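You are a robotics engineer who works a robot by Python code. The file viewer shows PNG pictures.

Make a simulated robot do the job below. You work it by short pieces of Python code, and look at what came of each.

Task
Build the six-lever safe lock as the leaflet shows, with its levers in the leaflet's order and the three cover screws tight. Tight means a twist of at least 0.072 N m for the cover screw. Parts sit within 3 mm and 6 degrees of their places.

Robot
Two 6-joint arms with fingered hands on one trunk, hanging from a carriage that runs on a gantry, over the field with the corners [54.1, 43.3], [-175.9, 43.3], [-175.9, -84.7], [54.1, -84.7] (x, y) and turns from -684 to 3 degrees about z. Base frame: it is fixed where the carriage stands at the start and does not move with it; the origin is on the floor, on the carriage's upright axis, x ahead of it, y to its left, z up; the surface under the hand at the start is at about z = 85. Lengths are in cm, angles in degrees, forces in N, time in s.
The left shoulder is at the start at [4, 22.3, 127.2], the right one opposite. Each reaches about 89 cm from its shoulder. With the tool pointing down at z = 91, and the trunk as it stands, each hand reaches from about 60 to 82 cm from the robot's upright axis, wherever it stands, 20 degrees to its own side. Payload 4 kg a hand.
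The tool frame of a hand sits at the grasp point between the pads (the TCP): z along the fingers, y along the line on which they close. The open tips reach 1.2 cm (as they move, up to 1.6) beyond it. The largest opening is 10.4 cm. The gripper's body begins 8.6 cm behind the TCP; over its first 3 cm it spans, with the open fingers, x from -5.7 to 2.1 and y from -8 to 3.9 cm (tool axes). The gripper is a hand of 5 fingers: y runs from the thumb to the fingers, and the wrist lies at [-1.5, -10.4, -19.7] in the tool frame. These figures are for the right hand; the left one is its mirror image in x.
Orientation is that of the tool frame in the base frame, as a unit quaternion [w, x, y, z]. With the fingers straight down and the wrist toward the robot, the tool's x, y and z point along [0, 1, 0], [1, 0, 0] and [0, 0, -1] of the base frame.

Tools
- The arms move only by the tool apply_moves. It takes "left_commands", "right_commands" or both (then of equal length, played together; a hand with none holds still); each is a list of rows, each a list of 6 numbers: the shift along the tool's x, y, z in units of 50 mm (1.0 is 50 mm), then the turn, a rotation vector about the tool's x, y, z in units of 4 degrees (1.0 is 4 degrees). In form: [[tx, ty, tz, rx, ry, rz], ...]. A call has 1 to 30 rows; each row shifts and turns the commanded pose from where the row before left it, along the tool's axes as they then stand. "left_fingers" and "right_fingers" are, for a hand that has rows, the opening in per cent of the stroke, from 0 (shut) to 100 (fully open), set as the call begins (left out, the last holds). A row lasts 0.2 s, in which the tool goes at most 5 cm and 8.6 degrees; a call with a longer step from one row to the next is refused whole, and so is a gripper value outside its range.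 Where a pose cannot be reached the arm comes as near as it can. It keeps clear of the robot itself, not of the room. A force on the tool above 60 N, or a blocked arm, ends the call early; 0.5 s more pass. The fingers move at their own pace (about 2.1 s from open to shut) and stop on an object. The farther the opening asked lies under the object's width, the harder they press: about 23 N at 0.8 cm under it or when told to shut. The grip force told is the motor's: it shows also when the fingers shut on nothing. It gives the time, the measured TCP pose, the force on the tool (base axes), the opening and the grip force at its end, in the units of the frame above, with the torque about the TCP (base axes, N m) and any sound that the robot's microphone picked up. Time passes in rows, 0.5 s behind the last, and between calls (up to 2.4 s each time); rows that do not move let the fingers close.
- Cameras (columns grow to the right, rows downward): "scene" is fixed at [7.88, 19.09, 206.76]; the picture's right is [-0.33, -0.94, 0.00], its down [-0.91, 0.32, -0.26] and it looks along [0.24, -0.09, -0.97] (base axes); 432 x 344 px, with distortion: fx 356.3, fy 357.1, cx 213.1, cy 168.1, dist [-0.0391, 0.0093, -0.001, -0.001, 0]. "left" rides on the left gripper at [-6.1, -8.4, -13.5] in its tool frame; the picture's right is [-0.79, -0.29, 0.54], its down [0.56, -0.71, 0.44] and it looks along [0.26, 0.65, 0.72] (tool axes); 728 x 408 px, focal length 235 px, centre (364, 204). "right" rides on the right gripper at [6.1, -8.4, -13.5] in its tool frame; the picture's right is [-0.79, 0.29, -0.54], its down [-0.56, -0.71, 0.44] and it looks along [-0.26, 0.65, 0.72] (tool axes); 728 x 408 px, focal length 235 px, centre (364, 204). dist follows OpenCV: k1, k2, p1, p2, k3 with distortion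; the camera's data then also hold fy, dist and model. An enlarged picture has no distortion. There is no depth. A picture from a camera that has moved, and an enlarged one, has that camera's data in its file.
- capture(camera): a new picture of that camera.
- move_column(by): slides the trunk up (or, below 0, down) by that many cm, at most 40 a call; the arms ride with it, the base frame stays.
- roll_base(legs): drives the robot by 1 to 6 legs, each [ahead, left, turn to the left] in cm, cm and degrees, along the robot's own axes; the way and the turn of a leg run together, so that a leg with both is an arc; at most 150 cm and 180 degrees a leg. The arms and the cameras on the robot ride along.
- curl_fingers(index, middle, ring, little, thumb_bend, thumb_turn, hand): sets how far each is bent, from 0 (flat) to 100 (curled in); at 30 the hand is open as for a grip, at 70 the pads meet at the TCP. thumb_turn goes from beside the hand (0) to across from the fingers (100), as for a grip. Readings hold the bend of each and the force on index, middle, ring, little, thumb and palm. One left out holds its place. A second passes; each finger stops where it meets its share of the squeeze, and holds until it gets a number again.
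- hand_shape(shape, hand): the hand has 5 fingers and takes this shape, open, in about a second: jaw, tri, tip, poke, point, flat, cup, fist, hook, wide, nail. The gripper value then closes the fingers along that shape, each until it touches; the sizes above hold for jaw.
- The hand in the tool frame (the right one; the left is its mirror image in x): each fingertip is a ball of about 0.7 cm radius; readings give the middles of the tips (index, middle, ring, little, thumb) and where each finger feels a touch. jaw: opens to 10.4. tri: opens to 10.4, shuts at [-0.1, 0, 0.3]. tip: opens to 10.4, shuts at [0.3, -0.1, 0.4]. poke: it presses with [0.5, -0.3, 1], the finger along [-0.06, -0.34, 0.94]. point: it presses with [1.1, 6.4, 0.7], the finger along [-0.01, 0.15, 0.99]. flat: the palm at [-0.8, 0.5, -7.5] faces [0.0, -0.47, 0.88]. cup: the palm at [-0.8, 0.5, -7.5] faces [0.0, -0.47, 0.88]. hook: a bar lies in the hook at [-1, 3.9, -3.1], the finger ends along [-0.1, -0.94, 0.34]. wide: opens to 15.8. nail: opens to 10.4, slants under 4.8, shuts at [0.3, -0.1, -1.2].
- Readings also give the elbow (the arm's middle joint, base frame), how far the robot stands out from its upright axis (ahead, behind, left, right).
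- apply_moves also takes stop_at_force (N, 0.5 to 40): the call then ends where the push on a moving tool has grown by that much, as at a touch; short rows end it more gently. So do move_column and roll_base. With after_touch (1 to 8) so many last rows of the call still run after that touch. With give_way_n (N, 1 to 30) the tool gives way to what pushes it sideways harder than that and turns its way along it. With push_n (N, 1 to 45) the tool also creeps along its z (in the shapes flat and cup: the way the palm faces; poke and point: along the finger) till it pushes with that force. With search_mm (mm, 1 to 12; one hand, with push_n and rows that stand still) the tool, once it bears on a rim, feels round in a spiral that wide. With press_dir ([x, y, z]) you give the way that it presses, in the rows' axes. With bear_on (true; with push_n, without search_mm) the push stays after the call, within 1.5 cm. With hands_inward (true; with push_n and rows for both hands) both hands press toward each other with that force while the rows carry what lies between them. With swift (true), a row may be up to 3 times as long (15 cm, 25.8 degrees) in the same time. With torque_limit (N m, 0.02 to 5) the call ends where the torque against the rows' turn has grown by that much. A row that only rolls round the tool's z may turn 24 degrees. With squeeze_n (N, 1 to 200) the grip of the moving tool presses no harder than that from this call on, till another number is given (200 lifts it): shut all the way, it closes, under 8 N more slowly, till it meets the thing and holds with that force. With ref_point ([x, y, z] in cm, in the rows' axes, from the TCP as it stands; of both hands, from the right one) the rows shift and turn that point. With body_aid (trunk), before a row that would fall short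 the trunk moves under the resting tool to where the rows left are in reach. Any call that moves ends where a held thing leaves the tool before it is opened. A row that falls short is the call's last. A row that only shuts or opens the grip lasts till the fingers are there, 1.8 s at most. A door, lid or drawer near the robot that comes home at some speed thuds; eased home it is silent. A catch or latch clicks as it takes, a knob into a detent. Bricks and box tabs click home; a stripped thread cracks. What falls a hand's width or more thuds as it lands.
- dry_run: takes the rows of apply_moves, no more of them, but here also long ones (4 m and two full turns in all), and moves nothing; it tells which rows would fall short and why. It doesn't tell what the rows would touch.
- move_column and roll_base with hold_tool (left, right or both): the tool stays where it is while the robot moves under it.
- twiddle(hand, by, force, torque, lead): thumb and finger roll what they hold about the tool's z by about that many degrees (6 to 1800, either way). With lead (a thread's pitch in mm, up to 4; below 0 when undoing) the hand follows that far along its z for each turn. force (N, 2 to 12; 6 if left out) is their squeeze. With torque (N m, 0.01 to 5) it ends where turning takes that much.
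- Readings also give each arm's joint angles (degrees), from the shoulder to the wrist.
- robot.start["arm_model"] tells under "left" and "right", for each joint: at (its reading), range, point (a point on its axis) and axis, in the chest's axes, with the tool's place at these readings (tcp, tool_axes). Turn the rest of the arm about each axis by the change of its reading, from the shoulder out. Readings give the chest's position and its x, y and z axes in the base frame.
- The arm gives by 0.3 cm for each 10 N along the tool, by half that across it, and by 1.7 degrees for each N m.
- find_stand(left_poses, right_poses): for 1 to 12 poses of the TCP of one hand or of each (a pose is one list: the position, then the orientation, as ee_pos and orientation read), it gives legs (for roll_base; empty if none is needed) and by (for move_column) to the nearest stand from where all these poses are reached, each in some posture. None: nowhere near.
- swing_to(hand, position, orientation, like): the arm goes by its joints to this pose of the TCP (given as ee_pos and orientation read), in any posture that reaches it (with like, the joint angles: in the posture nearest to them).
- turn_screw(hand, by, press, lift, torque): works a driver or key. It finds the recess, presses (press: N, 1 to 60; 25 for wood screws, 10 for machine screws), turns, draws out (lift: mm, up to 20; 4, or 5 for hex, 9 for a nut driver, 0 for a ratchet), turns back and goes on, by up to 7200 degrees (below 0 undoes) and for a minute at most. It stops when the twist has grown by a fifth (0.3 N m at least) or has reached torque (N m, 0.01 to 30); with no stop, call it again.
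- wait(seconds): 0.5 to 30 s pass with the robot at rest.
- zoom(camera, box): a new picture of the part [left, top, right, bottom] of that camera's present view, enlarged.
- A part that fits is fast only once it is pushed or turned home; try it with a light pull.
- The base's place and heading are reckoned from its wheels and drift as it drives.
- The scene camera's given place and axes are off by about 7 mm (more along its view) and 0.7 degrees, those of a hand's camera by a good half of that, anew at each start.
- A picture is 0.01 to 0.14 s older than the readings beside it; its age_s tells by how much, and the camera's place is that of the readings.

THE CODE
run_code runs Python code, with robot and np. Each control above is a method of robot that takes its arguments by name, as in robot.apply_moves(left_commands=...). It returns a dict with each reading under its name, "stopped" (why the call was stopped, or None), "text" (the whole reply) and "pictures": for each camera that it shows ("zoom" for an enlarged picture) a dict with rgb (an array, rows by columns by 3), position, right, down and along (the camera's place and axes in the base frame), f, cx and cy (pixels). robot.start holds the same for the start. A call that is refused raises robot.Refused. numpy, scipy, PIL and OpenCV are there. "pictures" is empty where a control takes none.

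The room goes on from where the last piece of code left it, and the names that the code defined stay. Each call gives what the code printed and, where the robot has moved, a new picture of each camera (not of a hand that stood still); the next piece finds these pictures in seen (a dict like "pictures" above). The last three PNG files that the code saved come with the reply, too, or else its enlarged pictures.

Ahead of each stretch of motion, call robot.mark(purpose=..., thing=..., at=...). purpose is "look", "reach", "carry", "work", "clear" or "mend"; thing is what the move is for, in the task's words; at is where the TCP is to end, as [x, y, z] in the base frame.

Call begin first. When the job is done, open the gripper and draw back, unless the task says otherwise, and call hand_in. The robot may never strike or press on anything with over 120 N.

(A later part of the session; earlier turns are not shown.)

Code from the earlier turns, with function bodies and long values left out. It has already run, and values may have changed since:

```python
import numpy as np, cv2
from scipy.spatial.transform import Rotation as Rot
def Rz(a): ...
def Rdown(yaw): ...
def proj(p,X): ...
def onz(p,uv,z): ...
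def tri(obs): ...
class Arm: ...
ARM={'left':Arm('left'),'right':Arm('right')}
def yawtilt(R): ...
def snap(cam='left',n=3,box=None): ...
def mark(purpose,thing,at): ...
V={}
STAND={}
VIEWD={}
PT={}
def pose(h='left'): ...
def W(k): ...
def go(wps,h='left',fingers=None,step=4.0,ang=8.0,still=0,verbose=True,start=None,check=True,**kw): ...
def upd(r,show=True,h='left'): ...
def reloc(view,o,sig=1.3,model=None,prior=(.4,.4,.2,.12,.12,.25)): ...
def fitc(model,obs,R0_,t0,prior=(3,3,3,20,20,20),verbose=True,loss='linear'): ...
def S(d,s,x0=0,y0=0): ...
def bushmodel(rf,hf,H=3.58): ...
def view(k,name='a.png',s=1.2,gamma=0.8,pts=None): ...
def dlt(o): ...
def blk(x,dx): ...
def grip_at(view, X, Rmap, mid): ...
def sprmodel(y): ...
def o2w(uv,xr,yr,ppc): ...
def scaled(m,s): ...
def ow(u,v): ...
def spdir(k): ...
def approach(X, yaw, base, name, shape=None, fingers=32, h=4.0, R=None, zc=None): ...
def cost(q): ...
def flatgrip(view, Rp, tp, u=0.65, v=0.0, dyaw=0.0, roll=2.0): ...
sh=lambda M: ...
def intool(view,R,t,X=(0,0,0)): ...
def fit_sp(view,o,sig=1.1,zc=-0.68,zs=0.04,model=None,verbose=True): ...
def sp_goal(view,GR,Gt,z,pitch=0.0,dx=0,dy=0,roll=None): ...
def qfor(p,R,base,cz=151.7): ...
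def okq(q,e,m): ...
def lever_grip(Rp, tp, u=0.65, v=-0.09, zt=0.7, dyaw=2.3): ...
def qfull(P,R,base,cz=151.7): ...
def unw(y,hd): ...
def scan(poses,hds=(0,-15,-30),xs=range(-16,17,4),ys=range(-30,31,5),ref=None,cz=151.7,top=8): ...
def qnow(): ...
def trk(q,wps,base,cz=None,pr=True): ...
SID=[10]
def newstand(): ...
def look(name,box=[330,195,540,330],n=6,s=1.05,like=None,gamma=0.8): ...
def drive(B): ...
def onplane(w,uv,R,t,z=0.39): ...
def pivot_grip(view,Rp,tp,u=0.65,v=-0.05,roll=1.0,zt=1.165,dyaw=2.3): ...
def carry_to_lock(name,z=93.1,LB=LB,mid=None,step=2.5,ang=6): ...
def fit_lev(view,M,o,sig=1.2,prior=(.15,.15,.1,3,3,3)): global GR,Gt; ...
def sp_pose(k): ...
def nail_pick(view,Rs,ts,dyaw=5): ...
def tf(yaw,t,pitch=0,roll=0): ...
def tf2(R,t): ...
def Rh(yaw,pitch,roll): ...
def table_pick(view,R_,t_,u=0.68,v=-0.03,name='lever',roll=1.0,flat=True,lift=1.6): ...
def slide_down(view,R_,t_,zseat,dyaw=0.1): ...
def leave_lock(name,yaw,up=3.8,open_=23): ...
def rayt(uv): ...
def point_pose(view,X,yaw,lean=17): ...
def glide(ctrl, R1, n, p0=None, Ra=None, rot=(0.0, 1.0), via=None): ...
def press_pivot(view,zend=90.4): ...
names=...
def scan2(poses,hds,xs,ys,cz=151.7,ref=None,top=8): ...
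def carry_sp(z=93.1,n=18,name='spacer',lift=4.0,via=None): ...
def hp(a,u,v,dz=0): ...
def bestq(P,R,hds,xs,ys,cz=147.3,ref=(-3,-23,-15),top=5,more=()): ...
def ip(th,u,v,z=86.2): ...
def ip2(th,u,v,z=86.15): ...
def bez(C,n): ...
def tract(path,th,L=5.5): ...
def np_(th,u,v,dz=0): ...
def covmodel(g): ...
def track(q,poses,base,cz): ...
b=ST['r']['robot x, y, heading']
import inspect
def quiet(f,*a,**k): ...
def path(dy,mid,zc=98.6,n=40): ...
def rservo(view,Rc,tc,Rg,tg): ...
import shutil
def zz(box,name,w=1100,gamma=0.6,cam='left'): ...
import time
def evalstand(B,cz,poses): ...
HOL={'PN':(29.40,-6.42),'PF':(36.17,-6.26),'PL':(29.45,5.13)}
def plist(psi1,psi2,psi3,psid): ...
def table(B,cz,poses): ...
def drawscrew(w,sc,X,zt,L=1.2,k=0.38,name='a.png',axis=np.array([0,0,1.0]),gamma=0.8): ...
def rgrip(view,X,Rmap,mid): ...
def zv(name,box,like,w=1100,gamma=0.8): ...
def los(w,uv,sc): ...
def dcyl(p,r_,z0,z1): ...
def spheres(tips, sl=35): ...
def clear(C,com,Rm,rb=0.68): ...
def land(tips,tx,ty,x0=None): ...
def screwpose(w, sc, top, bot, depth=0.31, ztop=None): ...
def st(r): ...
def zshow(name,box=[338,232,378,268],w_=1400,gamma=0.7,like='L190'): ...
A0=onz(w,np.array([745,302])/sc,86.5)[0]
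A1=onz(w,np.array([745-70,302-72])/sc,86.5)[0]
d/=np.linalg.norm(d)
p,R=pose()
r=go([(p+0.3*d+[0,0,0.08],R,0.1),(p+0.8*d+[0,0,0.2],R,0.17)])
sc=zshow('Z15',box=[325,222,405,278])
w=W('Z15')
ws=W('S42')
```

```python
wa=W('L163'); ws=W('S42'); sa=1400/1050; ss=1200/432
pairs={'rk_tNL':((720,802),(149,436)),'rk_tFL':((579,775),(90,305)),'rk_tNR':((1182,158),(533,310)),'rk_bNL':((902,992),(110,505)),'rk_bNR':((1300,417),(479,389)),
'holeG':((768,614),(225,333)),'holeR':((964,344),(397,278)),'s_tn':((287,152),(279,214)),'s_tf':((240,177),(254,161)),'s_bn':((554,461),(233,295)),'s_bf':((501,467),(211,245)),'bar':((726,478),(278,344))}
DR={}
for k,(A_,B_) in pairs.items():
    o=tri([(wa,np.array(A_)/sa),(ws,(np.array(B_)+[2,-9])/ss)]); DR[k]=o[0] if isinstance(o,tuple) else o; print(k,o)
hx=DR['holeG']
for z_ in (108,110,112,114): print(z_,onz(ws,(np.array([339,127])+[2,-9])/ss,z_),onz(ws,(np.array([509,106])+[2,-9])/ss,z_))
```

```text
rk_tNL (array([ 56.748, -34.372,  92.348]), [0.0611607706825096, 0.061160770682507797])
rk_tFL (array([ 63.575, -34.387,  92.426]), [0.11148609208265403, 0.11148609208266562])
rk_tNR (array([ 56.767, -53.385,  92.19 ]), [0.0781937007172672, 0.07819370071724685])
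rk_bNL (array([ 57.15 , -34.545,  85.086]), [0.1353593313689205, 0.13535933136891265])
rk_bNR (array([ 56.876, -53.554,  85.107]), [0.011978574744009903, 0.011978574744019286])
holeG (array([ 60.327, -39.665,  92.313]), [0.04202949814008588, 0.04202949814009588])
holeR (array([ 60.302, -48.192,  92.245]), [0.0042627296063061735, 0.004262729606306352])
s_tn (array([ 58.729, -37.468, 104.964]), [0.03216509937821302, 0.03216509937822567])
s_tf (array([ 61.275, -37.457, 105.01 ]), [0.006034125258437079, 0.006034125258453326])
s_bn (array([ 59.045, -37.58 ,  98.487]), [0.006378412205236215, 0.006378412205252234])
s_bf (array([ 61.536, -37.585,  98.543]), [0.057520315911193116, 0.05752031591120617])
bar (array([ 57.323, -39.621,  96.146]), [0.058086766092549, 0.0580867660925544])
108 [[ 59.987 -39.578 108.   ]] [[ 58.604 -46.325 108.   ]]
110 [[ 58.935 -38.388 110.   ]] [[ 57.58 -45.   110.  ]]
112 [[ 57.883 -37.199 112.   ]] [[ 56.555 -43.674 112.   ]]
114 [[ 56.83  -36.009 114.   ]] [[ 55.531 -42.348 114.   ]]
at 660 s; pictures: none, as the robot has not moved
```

```python
def site(B,cz,xy,zs,psis):
    best=None
    for ps in psis:
        m=99; 
        for z_ in zs:
            o=qfull(np.array([xy[0],xy[1],z_]),Rdown(ps),B,cz)
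            if o is None or o[1]>0.05 or o[0][4]>-20: m=-1; break
            m=min(m,o[2],(o[0][1]+5)+10)
        if best is None or m>best[0]: best=(m,ps)
    return best
sites={'drv':((60.1,-39.6),(101.5,112),(0,)),'s3':((52,-35.8),(101,109),(-20,0,20)),'s2':((46.9,-12.4),(101,109),(0,20,40)),'s1':((23.2,-5.6),(101,110),(0,20,40)),
'PF':(HOL['PF'],(106,110.5),(0,20,40)),'PN':(HOL['PN'],(106,110.5),(0,20,40)),'PL':(HOL['PL'],(106,110.5),(0,20,40,60))}
t0=time.time(); res=[]
for cz in (157,162):
  for hd in (-90,-65,-45):
    for x in (-22,-16,-10):
      for y in (-40,-30,-20,-10,0):
        B=[x,y,hd]; d0=site(B,cz,*sites['drv'])
        if d0[0]<8: continue
        o={k:site(B,cz,*v) for k,v in sites.items() if k!='drv'}; o['drv']=d0
        res.append((min(v[0] for v in o.values()),cz,B,{k:(int(v[0]),v[1]) for k,v in o.items()}))
print(time.time()-t0)
for a_ in sorted(res,key=lambda a:-a[0])[:14]: print(a_)
```

```text
Traceback (most recent call last):
  File "code407", line 18, in <module>
    B=[x,y,hd]; d0=site(B,cz,*sites['drv'])
                   ~~~~^^^^^^^^^^^^^^^^^^^^
  File "code407", line 6, in site
    o=qfull(np.array([xy[0],xy[1],z_]),Rdown(ps),B,cz)
  File "code135", line 3, in qfull
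    pr,Rl=relchest(P,R,base,cz); q,e=A_.ik(pr,Rl,q)
                                     ^^^^^
AttributeError: 'tuple' object has no attribute 'ik'
at 660 s; pictures: none, as the robot has not moved
```

```python
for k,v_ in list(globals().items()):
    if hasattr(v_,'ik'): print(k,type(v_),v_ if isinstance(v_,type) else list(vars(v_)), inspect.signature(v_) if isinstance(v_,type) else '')
import types
used=set()
for k,v_ in list(globals().items()):
    if isinstance(v_,types.FunctionType):
        def names(c):
            s=set(c.co_names)
            for x in c.co_consts:
                if isinstance(x,types.CodeType): s|=names(x)
            return s
        for n_ in names(v_.__code__):
            if n_ in globals() and not isinstance(globals()[n_],(types.FunctionType,types.ModuleType,type)): used.add((n_,k))
from collections import defaultdict
dd=defaultdict(list)
for n_,k in used: dd[n_].append(k)
for n_ in sorted(dd): print(n_,type(globals()[n_]).__name__,dd[n_][:6])
```

```text
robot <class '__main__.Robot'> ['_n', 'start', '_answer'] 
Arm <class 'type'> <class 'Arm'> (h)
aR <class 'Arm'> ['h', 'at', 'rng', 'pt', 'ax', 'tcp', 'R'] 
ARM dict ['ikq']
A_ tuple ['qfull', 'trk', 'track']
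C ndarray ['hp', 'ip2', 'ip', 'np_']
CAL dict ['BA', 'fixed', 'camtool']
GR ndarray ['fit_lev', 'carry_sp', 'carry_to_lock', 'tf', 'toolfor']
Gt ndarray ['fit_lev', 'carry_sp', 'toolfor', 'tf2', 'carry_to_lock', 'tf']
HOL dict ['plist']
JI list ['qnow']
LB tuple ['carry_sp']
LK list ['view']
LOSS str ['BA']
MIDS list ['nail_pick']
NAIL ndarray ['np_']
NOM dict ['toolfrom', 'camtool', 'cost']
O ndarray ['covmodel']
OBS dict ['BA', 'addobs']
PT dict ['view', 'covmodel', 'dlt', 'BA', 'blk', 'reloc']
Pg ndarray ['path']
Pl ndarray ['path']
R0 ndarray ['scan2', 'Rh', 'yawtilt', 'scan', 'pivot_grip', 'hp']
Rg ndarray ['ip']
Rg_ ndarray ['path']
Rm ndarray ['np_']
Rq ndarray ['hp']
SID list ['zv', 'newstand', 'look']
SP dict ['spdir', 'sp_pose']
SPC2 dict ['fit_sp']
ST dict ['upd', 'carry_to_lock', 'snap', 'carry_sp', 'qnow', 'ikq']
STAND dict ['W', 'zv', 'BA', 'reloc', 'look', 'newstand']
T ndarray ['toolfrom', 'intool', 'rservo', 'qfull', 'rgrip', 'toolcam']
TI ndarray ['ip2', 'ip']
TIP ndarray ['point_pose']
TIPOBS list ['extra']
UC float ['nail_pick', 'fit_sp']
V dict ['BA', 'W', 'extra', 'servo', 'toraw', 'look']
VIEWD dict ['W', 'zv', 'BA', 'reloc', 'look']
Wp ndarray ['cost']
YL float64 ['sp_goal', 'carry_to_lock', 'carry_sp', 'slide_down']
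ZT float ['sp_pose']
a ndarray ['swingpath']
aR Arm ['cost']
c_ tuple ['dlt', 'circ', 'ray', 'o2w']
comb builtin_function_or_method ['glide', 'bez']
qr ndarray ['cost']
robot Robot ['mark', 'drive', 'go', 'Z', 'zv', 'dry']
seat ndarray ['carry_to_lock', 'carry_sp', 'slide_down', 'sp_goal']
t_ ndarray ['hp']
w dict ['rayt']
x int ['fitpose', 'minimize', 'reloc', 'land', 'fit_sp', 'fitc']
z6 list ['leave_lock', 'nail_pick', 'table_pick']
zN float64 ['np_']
at 660 s; pictures: none, as the robot has not moved
```

```python
A_=Arm('left'); print(type(ARM['left']))
p,R=pose(); trk(qnow(),[(p+[0,0,0.5],R)],b,153.7); print(qnow())
t0=time.time(); res=[]
for cz in (157,162):
  for hd in (-90,-65,-45):
    for x in (-22,-16,-10):
      for y in (-40,-30,-20,-10,0):
        B=[x,y,hd]; d0=site(B,cz,*sites['drv'])
        if d0[0]<8: continue
        o={k:site(B,cz,*v) for k,v in sites.items() if k!='drv'}; o['drv']=d0
        res.append((min(v[0] for v in o.values()),cz,B,{k:(int(v[0]),v[1]) for k,v in o.items()}))
print(time.time()-t0)
for a_ in sorted(res,key=lambda a:-a[0])[:14]: print(a_)
```

```text
<class 'Arm'>
q [ -5.  29.  60.  27. -34. 101.] margin 52 J2min 29 err 0.00 ymax 11 maxstep 1
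[ -4.5  28.7  59.2  27.2 -33.5 100.9]
108.32847213745117
(np.float64(4.931611912717191), 157, [-10, -20, -45], {'s3': (16, -20), 's2': (31, 20), 's1': (4, 20), 'PF': (17, 40), 'PN': (13, 40), 'PL': (9, 60), 'drv': (16, 0)})
(np.float64(3.0867672720920147), 162, [-10, -10, -65], {'s3': (27, -20), 's2': (31, 20), 's1': (3, 0), 'PF': (21, 20), 'PN': (14, 20), 'PL': (9, 60), 'drv': (17, 0)})
(-1, 157, [-22, -10, -90], {'s3': (38, 20), 's2': (-1, 0), 's1': (-1, 0), 'PF': (-1, 0), 'PN': (-1, 0), 'PL': (-1, 0), 'drv': (24, 0)})
(-1, 157, [-16, 0, -90], {'s3': (50, -20), 's2': (-1, 0), 's1': (9, 20), 'PF': (-1, 0), 'PN': (7, 40), 'PL': (-1, 0), 'drv': (11, 0)})
(-1, 157, [-10, -10, -90], {'s3': (24, 0), 's2': (-1, 0), 's1': (-1, 0), 'PF': (-1, 0), 'PN': (-1, 0), 'PL': (-1, 0), 'drv': (30, 0)})
(-1, 157, [-10, 0, -90], {'s3': (45, -20), 's2': (-1, 0), 's1': (2, 40), 'PF': (4, 40), 'PN': (8, 20), 'PL': (-1, 0), 'drv': (36, 0)})
(-1, 157, [-22, -40, -65], {'s3': (-1, -20), 's2': (-1, 0), 's1': (-1, 0), 'PF': (-1, 0), 'PN': (-1, 0), 'PL': (-1, 0), 'drv': (42, 0)})
(-1, 157, [-16, -30, -65], {'s3': (40, 0), 's2': (-1, 0), 's1': (-1, 0), 'PF': (-1, 0), 'PN': (-1, 0), 'PL': (-1, 0), 'drv': (46, 0)})
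(-1, 157, [-16, -20, -65], {'s3': (44, -20), 's2': (-1, 0), 's1': (0, 40), 'PF': (-1, 0), 'PN': (-1, 0), 'PL': (-1, 0), 'drv': (40, 0)})
(-1, 157, [-10, -30, -65], {'s3': (-1, -20), 's2': (-1, 0), 's1': (-1, 0), 'PF': (-1, 0), 'PN': (-1, 0), 'PL': (-1, 0), 'drv': (40, 0)})
(-1, 157, [-10, -20, -65], {'s3': (38, -20), 's2': (10, 40), 's1': (-1, 0), 'PF': (-1, 0), 'PN': (2, 40), 'PL': (-1, 0), 'drv': (35, 0)})
(-1, 157, [-16, -40, -45], {'s3': (43, -20), 's2': (-1, 0), 's1': (-1, 0), 'PF': (-1, 0), 'PN': (-1, 0), 'PL': (-1, 0), 'drv': (36, 0)})
(-1, 157, [-16, -30, -45], {'s3': (31, -20), 's2': (-1, 0), 's1': (2, 40), 'PF': (-1, 0), 'PN': (4, 40), 'PL': (-1, 0), 'drv': (27, 0)})
(-1, 157, [-10, -40, -45], {'s3': (35, 0), 's2': (-1, 0), 's1': (-1, 0), 'PF': (-1, 0), 'PN': (-1, 0), 'PL': (-1, 0), 'drv': (35, 0)})
at 660 s; pictures: none, as the robot has not moved
```

```python
p,R=pose(); Rd=Rdown(0)
p1=p+0.3*d+[0,0,2.6]
P2=np.array([50.0,-27.5,104.6])
w2=glide([p1+[0,0,8],P2+[-1,6,0],P2],Rd,14,p0=p1,Ra=R)
trk(qnow(),[(p1,R)]+w2,b,153.7)
mark('clear','cover screw',p1)
r=go([(p+0.1*d+[0,0,0.5],R,0.3),(p1,R,0.8)]+w2[:3],ang=8.5)
mark('reach','electric driver',[60.1,-39.6,101.8])
r=go(w2[3:],fingers=85,ang=8.5); print(r['left_fingertips'])
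r=upd(robot.move_column(by=7.3)); print(r['chest position'])
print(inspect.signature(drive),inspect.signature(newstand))
```

```text
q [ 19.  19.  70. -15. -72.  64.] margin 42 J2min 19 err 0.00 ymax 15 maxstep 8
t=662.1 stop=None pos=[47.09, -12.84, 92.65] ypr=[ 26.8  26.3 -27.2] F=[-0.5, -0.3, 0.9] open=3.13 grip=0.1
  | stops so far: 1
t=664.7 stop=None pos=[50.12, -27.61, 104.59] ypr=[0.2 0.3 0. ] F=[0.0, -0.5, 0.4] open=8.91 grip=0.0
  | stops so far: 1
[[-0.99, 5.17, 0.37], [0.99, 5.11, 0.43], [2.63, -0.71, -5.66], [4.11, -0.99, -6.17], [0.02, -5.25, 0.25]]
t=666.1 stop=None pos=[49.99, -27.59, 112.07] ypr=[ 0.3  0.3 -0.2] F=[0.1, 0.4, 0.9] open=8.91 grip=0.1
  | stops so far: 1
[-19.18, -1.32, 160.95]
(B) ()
at 666 s; pictures: scene, right, left
```

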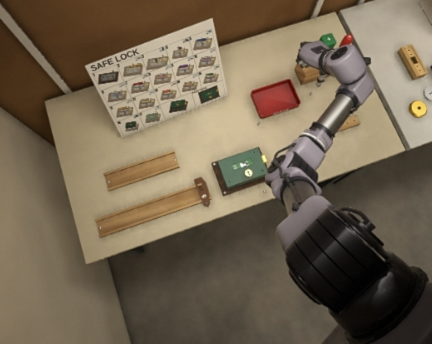

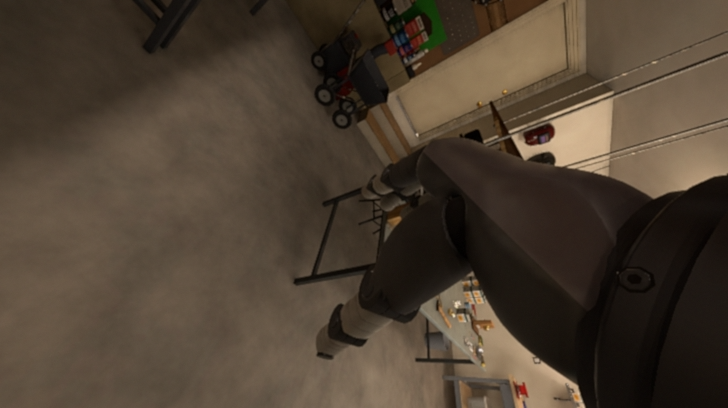

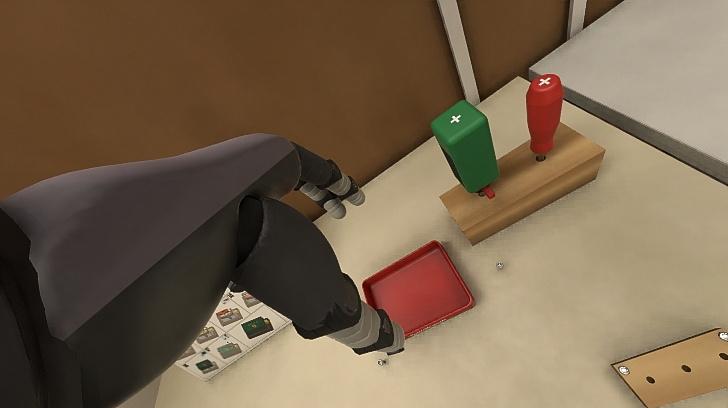

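```python
look('L192',box=[400,60,728,408],n=4,s=1.0,like='L190')
view('L192',s=1.0,pts=[PT[k] for k in ['H1','H2','H3','Hs1','Hs2','scr3']]+[DR[k] for k in DR])
shutil.copy('a.png','b.png')
SD=[-10,-10,-64.8]
o=drive(SD); print(o if not isinstance(o,dict) else '')
print(pose(),SID)
```

```text
t=667.6 stop=None pos=[59.44, -36.65, 112.08] ypr=[ 0.2  0.3 -0.2] F=[0.5, -0.4, -0.1] open=8.91 grip=0.0
  | stops so far: 1
base [-9.82, -10.04, -64.7]

(array([ 59.496, -36.597, 111.994]), array([[-0.001,  1.   , -0.003],
       [ 1.   ,  0.001, -0.   ],
       [-0.   , -0.003, -1.   ]])) [25]
at 668 s; pictures: scene, right, left, a.png, b.png
```

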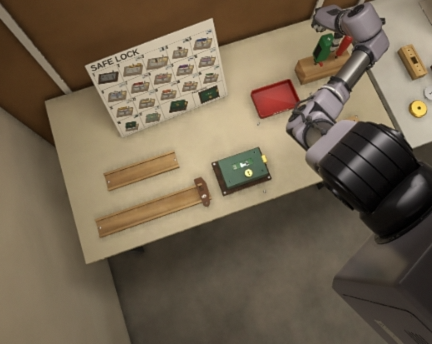

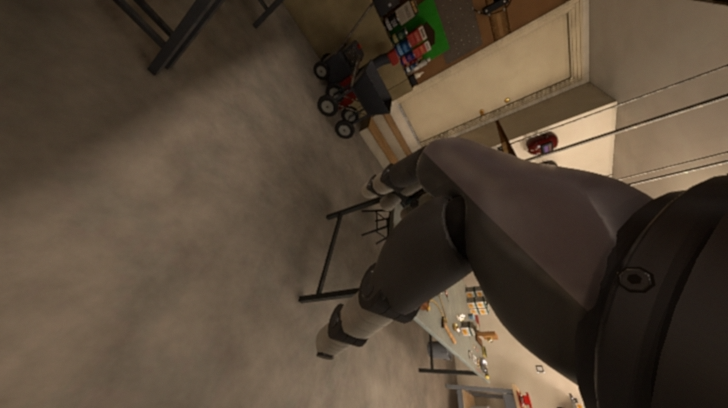

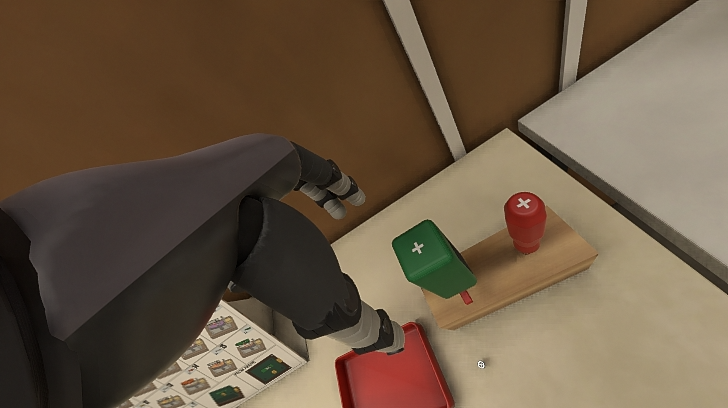

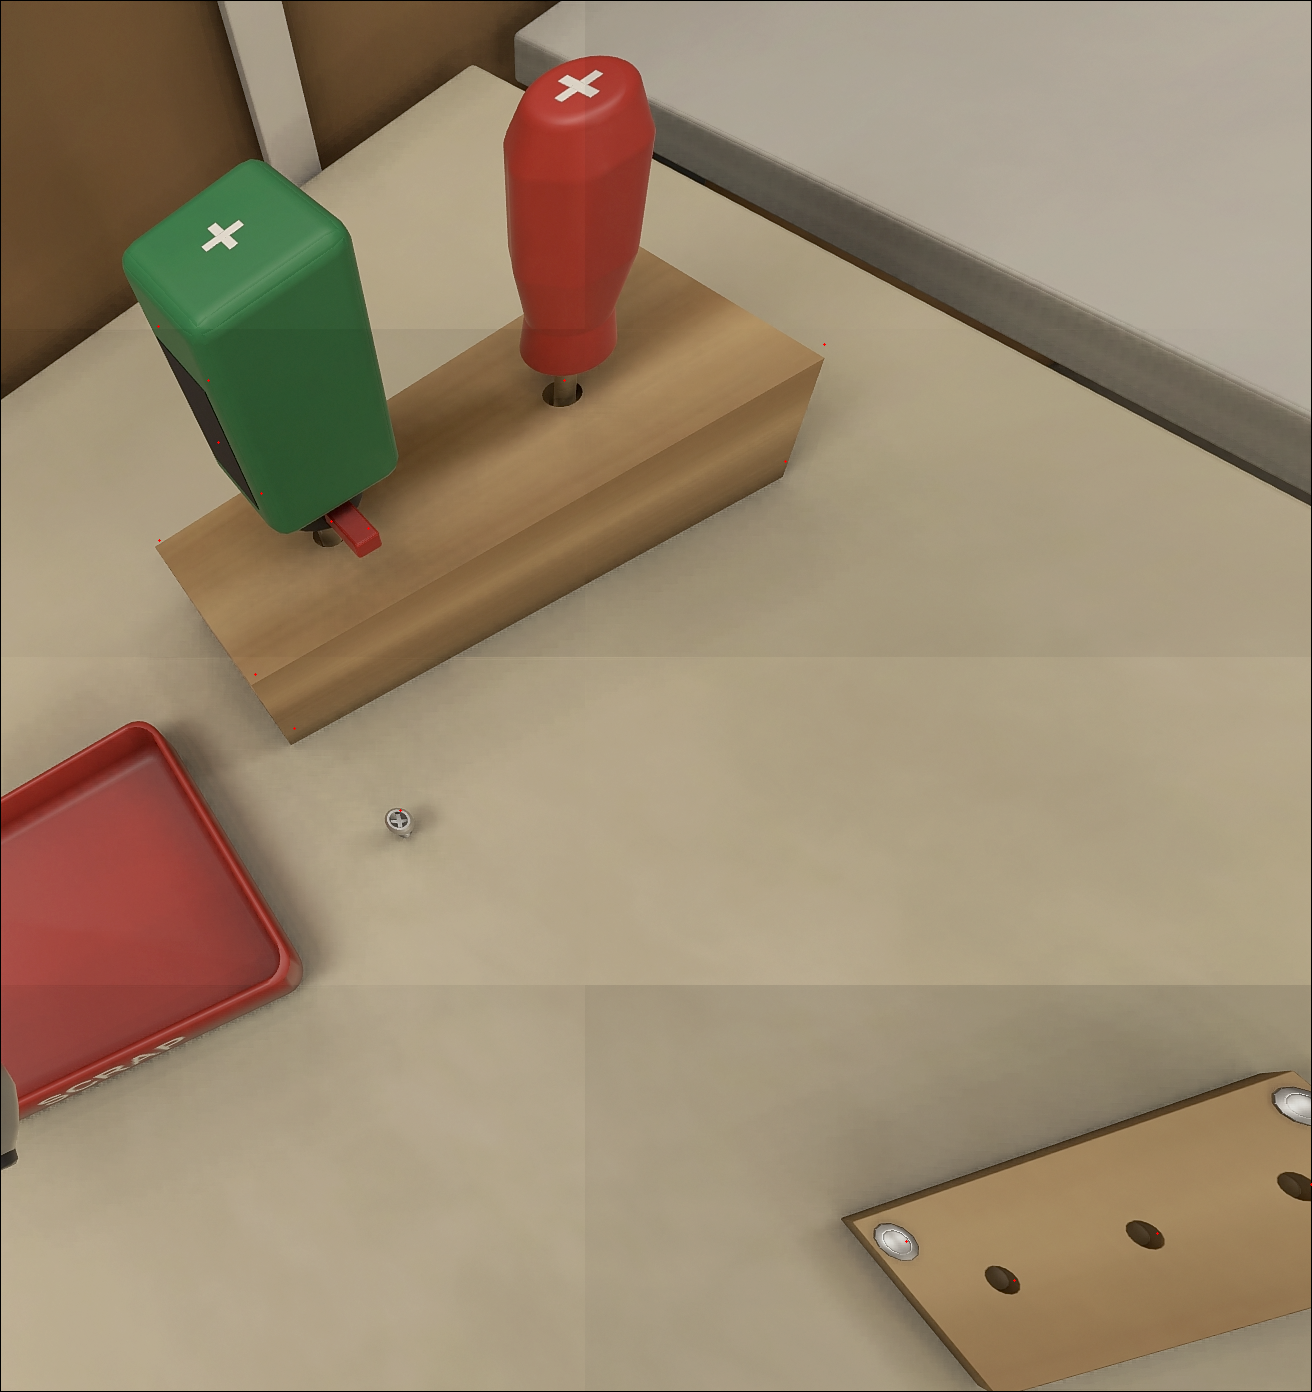

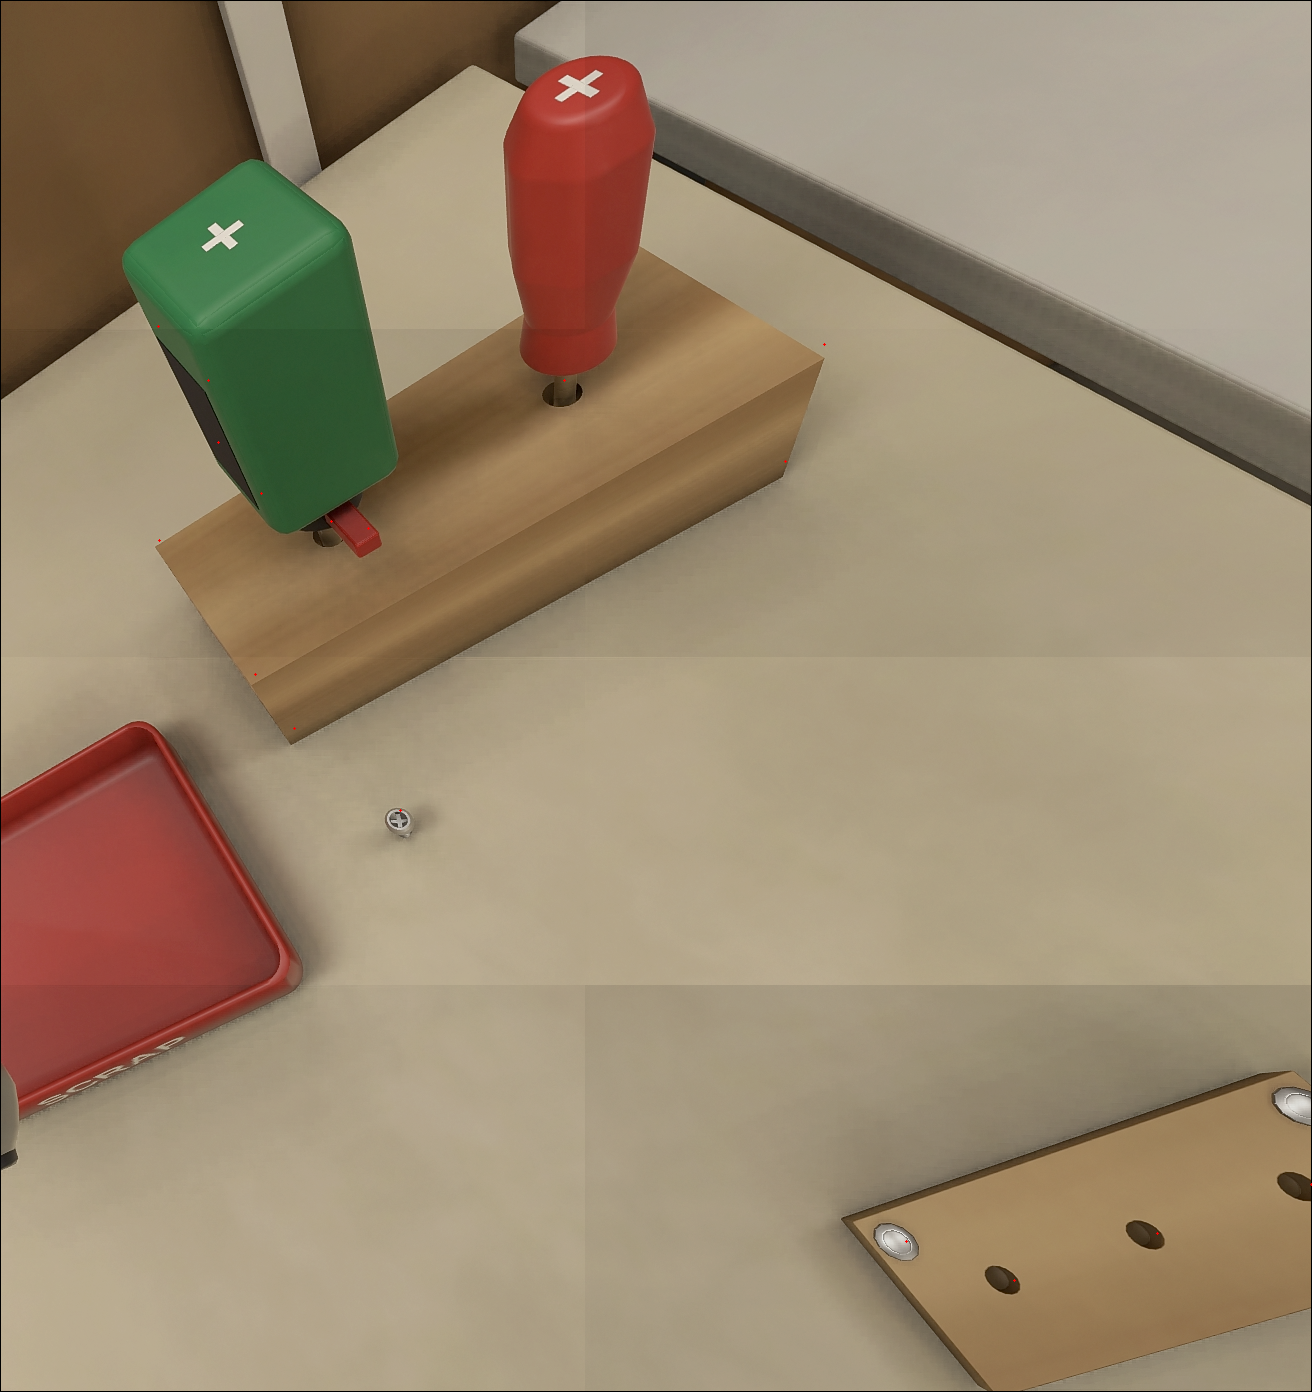

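```python
b=list(r['robot x, y, heading']) if False else [-9.82,-10.04,-64.7]
look('L193',box=[370,170,630,408],n=4,s=1.3)
view('L193',s=1.3,pts=[PT['scr3']]+[DR[k] for k in DR]); print(STAND[SID[0]])
```

```text
[0. 0. 0.]
at 668 s; pictures: a.png
```

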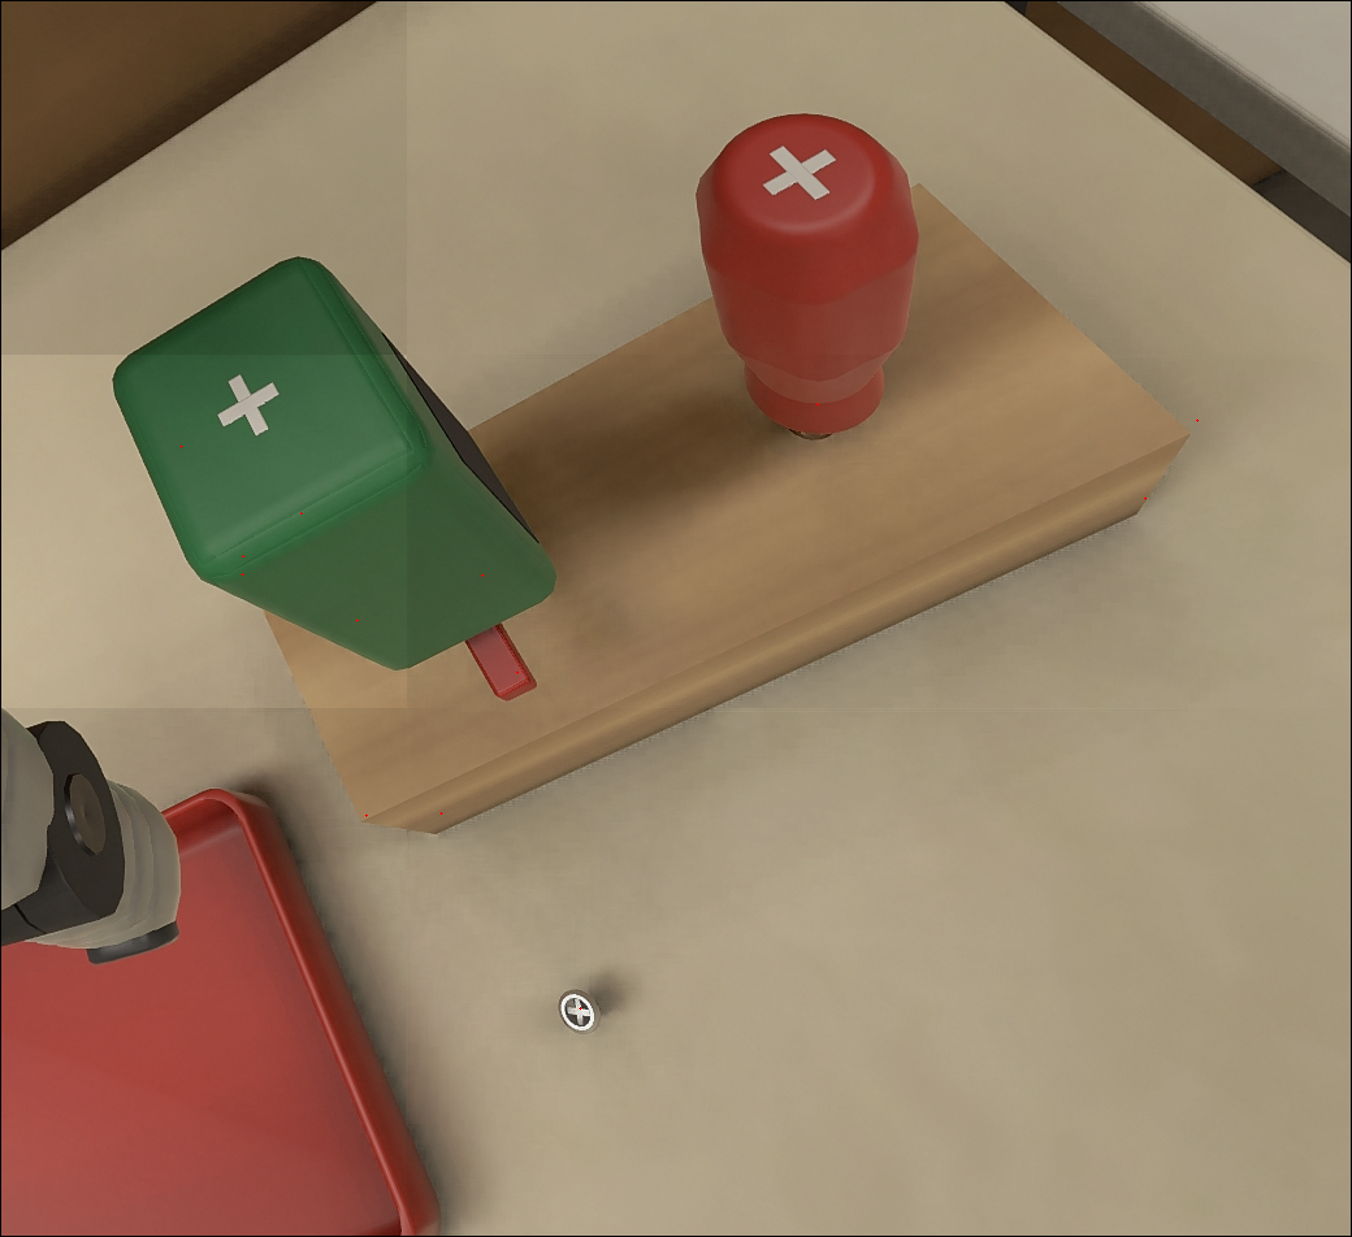

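```python
from scipy.optimize import least_squares
OB={'L163':S({'tNL':(720,802),'tFL':(579,775),'tNR':(1182,158),'tFR':(991,204),'bNL':(902,992),'bNR':(1300,417),'bFL':(757,947),'hG':(768,614),'hR':(964,344),'s_tn':(287,152),'s_tf':(240,177),'s_bn':(554,461),'s_bf':(501,467),'scr':(1022,929),'bar':(727,478)},1400/1050),
'L192':S({'tNL':(251,685),'tFL':(155,547),'tNR':(824,358),'bNL':(291,744),'bNR':(783,476),'hG':(328,538),'hR':(562,394),'s_tn':(207,392),'s_tf':(159,339),'s_bn':(259,511),'s_bf':(218,461),'top':(222,235),'red':(578,86),'scr':(398,820),'H1':(1002,1279),'H2':(1145,1234),'Hs1':(896,1241),'bar':(370,545)},1.0),
'L193':S({'tNL':(361,821),'tNR':(1190,435),'tFR':(919,183),'bNL':(437,833),'bNR':(1137,513),'top':(248,405),'red':(799,172),'m_tf':(382,332),'m_tn':(464,465),'m_bn':(539,543),'scr':(577,1012),'p+x':(236,378),'p-x':(262,433),'p+y':(219,421),'p-y':(277,388),'bar':(519,690)},1.3)}
def drvmodel(hw,sw,z1,z2,zb,xb,pa):
    return {'top':np.zeros(3),'s_tn':np.array([-sw,hw,-z1]),'s_tf':np.array([sw,hw,-z1]),'s_bn':np.array([-sw,hw,-z2]),'s_bf':np.array([sw,hw,-z2]),
            'm_tn':np.array([-sw,-hw,-z1]),'m_tf':np.array([sw,-hw,-z1]),'m_bn':np.array([-sw,-hw,-z2]),'m_bf':np.array([sw,-hw,-z2]),'bar':np.array([-xb,0,-zb]),
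            'p+x':np.array([pa,0,0]),'p-x':np.array([-pa,0,0]),'p+y':np.array([0,pa,0]),'p-y':np.array([0,-pa,0])}
def mk(xv):
    x0,x1,y0,y1,zt,yw=xv[:6]; c=np.array([(x0+x1)/2,(y0+y1)/2,0]); Rr=Rz(yw)
    f=lambda X: Rr@(np.array(X)-c)+c
    M={'tNL':f([x0,y0,zt]),'tFL':f([x1,y0,zt]),'tNR':f([x0,y1,zt]),'tFR':f([x1,y1,zt]),'bNL':f([x0,y0,85.45]),'bNR':f([x0,y1,85.45]),'bFL':f([x1,y0,85.45]),
       'hG':np.r_[xv[6:8],zt],'hR':np.r_[xv[8:10],zt],'scr':np.r_[xv[10:12],87.12],'red':xv[12:15]}
    Rdv=Rot.from_rotvec(np.radians(xv[18:21])).as_matrix(); dm=drvmodel(*xv[21:28])
    for k in dm: M[k]=Rdv@dm[k]+xv[15:18]
    for k in ('H1','H2','Hs1'): M[k]=PT[k]
    return M,Rdv,dm
def wmod(w,dv):
    w=dict(w); D=Rot.from_rotvec(np.radians(dv[3:])).as_matrix(); c=w['tp']
    w['position']=c+dv[:3]+D@(w['position']-c); w['tp']=c+dv[:3]; w['tR']=D@w['tR']
    for k in ('right','down','along'): w[k]=D@w[k]
    return w
WS={k:W(k) for k in OB}
def resid(xv):
    M,_,_=mk(xv); out=[]
    for i,k in enumerate(OB):
        dv=xv[28+6*i:34+6*i]; w=wmod(WS[k],dv)
        out+=list(((proj(w,[M[n_] for n_ in OB[k]])-np.array(list(OB[k].values())))/1.5).ravel())
        out+=list(dv/np.array([0.2,0.2,0.12,0.25,0.25,0.3] if k!='L193' else [0.5,0.5,0.12,0.25,0.25,0.4]))
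    return np.array(out)
xv0=np.r_[56.8,63.6,-34.4,-53.4,92.3,0,60.3,-39.65,60.3,-48.2,52,-35.8,60,-48,105,59.95,-39.55,108.1,0,0,0,2.05,1.25,3.1,9.6,12,3,0.6,np.zeros(18)]
o=least_squares(resid,xv0); xv=o.x; print(np.sqrt(np.mean(o.fun**2)),np.abs(o.fun).max()); print(np.round(xv[:28],2)); print(np.round(xv[28:].reshape(3,6),2))
MD,RDV,DRV=mk(xv)
wD=wmod(WS['L193'],xv[40:46]); print('top in tool',wD['tR'].T@(MD['top']-wD['tp']), wD['tR'].T@RDV)
print('axis at rack top',MD['top']+RDV[:,2]*(xv[4]-MD['top'][2])/RDV[2,2])
```

```text
0.561732644743796 1.7135409507292632
[ 56.35  63.31 -34.22 -53.09  92.39  -0.36  59.77 -39.36  59.79 -47.88  51.65 -35.71  59.74 -48.14 105.01  59.62 -39.45 108.04   0.19  -0.45   0.12   2.09
   1.28   3.09   9.47  11.81   2.97   0.51]
[[-0.09  0.02 -0.08 -0.03 -0.01  0.01]
 [-0.03 -0.13  0.01 -0.04  0.13  0.1 ]
 [-0.23  0.05  0.03 -0.09  0.19 -0.04]]
top in tool [-2.894  0.382  3.99 ] [[ 0.002  1.    -0.005]
 [ 1.    -0.002 -0.014]
 [-0.014 -0.005 -1.   ]]
axis at rack top [ 59.745 -39.401  92.39 ]
at 668 s; pictures: none, as the robot has not moved
```

```python
p,R=pose()
Rdrv=RDV@Rdown(0)
def tgt(ztop):
    Pm=MD['top']-Rdrv@np.array([-0.35,-0.07,ztop]); B=R@wD['tR'].T
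    return p+B@(Pm-wD['tp']),B@Rdrv
Pa,Ra_=tgt(1.8); Pb,_=tgt(-4.5); print(Pa,Pb,yawtilt(Ra_))
wps=glide([Pa+[0,0,1.5],Pa],Ra_,6)+[(Pb,Ra_,1.2)]
mark('reach','electric driver',tgt(-7.1)[0])
r=go(wps,fingers=70); st(r)
look('L194',box=[290,130,570,408],n=4,s=1.1)
```

```text
[ 59.917 -39.15  109.806] [ 59.988 -39.119 103.507] [ 0.162 -0.645  0.275]
t=670.5 stop=None pos=[59.92, -39.17, 103.45] ypr=[-0.  -0.3  0.3] F=[0.3, 0.4, 0.3] open=7.41 grip=0.1
  | stops so far: 1
[[-0.92, 4.24, 0.41], [0.97, 4.28, 0.41]] [-0.01, -4.41, 0.26] [0.1, 0.0, 0.0, 0.0, 0.0, 0.1] None [42.0, 42.0, 95.0, 96.0, 41.0, 99.0]
at 670 s; pictures: scene, left, a.png
```

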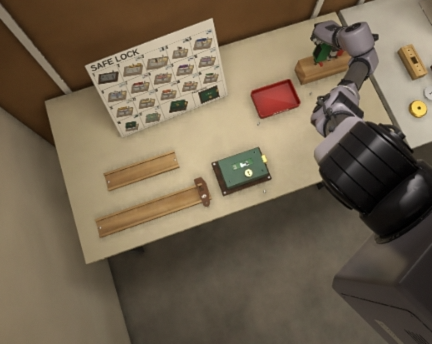

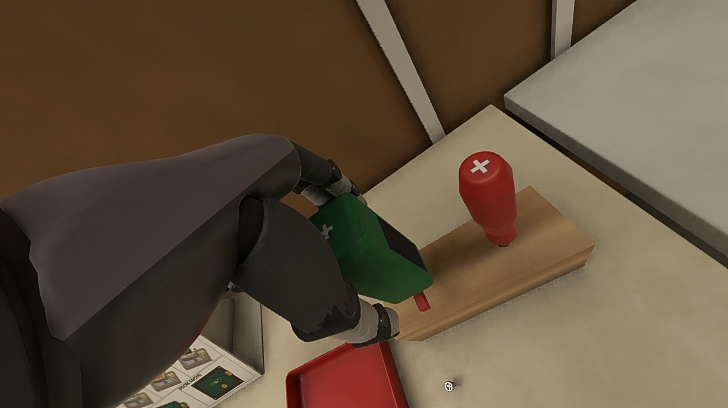

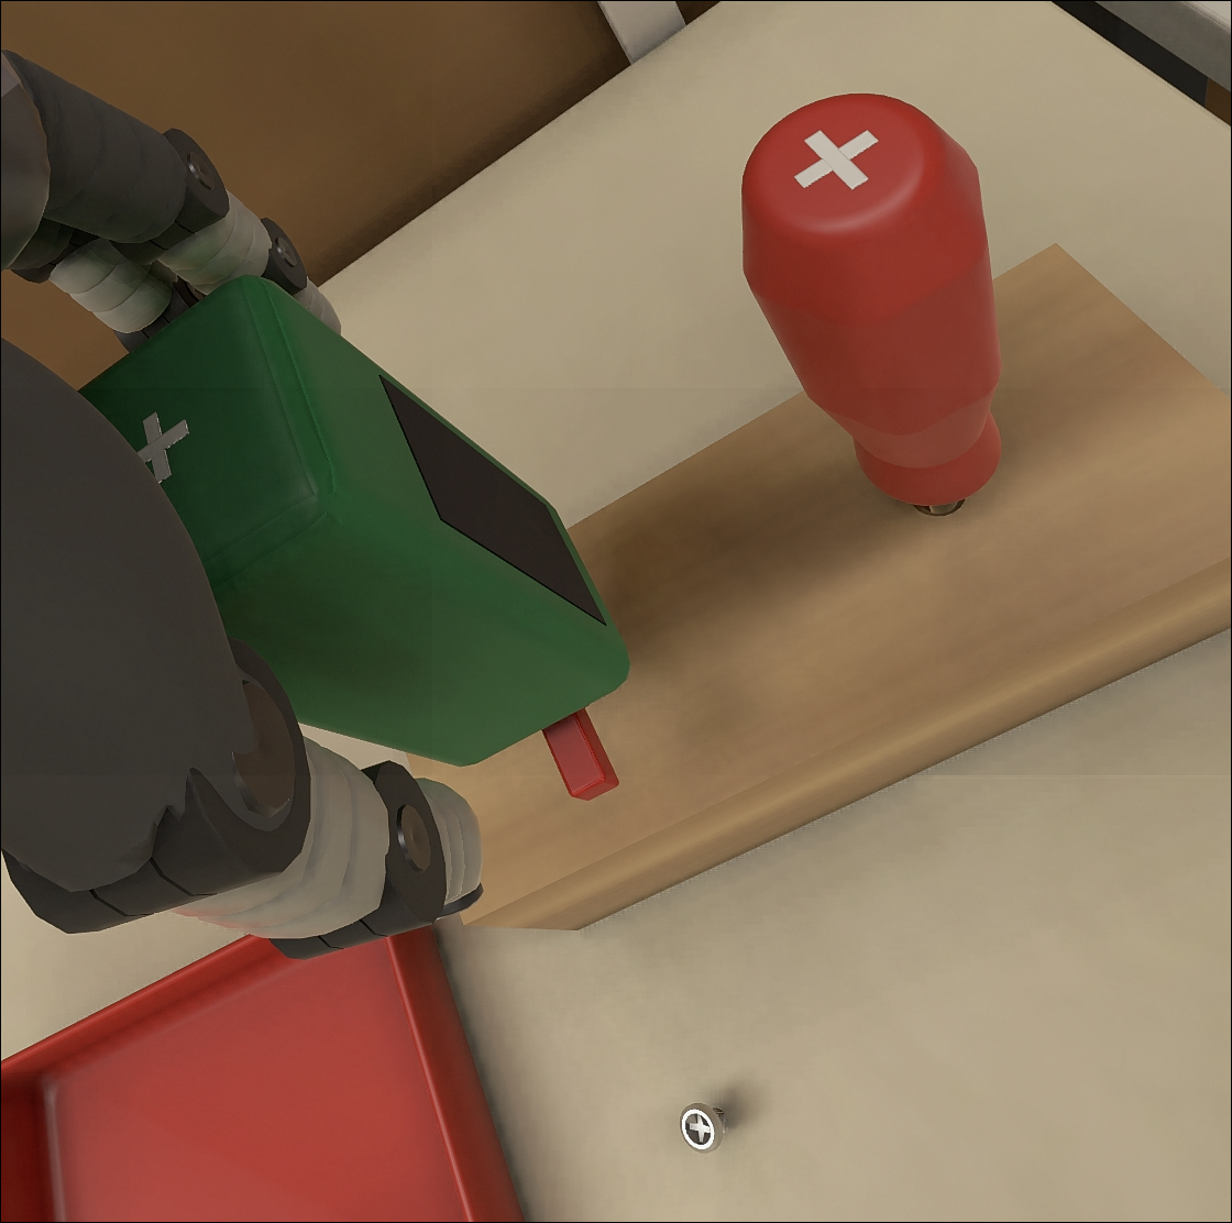

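```python
cl={'top':(160,447),'m_tf':(380,374),'m_tn':(441,520),'m_bn':(606,625),'m_bf':(551,504),'bar':(596,790),'p+x':(150,416),'p-y':(188,429)}
Rd1,td1=fitc(DRV,[(W('L194'),S(cl,1.1),1.5)],RDV,MD['top'],prior=(1,1,1,3,3,3))
print(intool('L194',Rd1,td1))
rk={k:MD[k] for k in ['tNL','tFL','tNR','tFR','bNL','bNR','bFL','hG','hR','scr','red']}
PT.update({'rk'+k:v for k,v in rk.items()}); PT['scr3']=MD['scr']
reloc('L194',S({'rktFR':(1056,243),'rktNL':(464,924),'rkbNL':(579,930),'rkscr':(698,1129),'rkred':(836,160)},1.1),prior=(0.5,0.5,0.2,0.25,0.25,0.4))
Rd1,td1=fitc(DRV,[(W('L194'),S(cl,1.1),1.5)],RDV,MD['top'],prior=(0.2,0.2,0.1,0.5,0.5,0.5))
print(intool('L194',Rd1,td1))
```

```text
t [ 60.033 -39.513 107.899] ypr [-0.29  -0.507 -0.121] rms 1.45 max 2.8 sd [0.06 0.04 0.07 0.21 0.23 0.41]
(array([-0.387, -0.082, -4.446]), array([[-0.006,  1.   ,  0.008],
       [ 1.   ,  0.007, -0.004],
       [-0.004,  0.008, -1.   ]]))
reloc L194 [-0.329  0.083  0.015 -0.018  0.104 -0.042] px [0.9 0.8 1.2 1.2 0.5]
t [ 59.671 -39.456 107.96 ] ypr [-0.112 -0.518  0.004] rms 1.46 max 2.5 sd [0.04 0.03 0.05 0.17 0.18 0.31]
(array([-0.414, -0.123, -4.492]), array([[-0.003,  1.   ,  0.005],
       [ 1.   ,  0.003, -0.006],
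       [-0.006,  0.005, -1.   ]]))
at 670 s; pictures: none, as the robot has not moved
```

```python
p,R=pose()
P1=p+R@np.array([-0.03,-0.03,0])
r=go([(P1+R@[0,0,1.2],R,0.5),(P1+R@[0,0,3.6],R,0.2)],stop_at_force=2.5); st(r)
print(R.T@(pose()[0]-p), r['left_wrist_torque'])
look('L195',box=[290,130,570,408],n=4,s=1.1,like='L194')
```

```text
t=674.1 stop=stopped in row 15 (left hand): the force on the tool changed by as much as was asked; the commanded pose now lies on the row's line, as far along as the tool got pos=[59.97, -39.23, 100.3] ypr=[ 0.2 -0.4  0.2] F=[-0.6, -0.7, 2.5] open=7.41 grip=0.0
  | left_touch: [-, -, -, -, [-0.77, -2.08, -7.01]]
  | stops so far: 1
  | stopped in row 15 (left hand): the force on the tool changed by as much as was asked; the commanded pose now lies on the row's line, as far along as the tool got
[[-0.92, 4.24, 0.41], [0.97, 4.28, 0.41]] [-0.01, -4.41, 0.26] [0.1, 0.0, 0.1, 0.1, 0.4, 1.9] [None, None, None, None, [-0.77, -2.08, -7.01]] [42.0, 42.0, 95.0, 96.0, 41.0, 99.0]
[-0.172 -0.053  3.252] [-0.01, -0.02, 0.0]
at 675 s; pictures: scene, left, a.png
```

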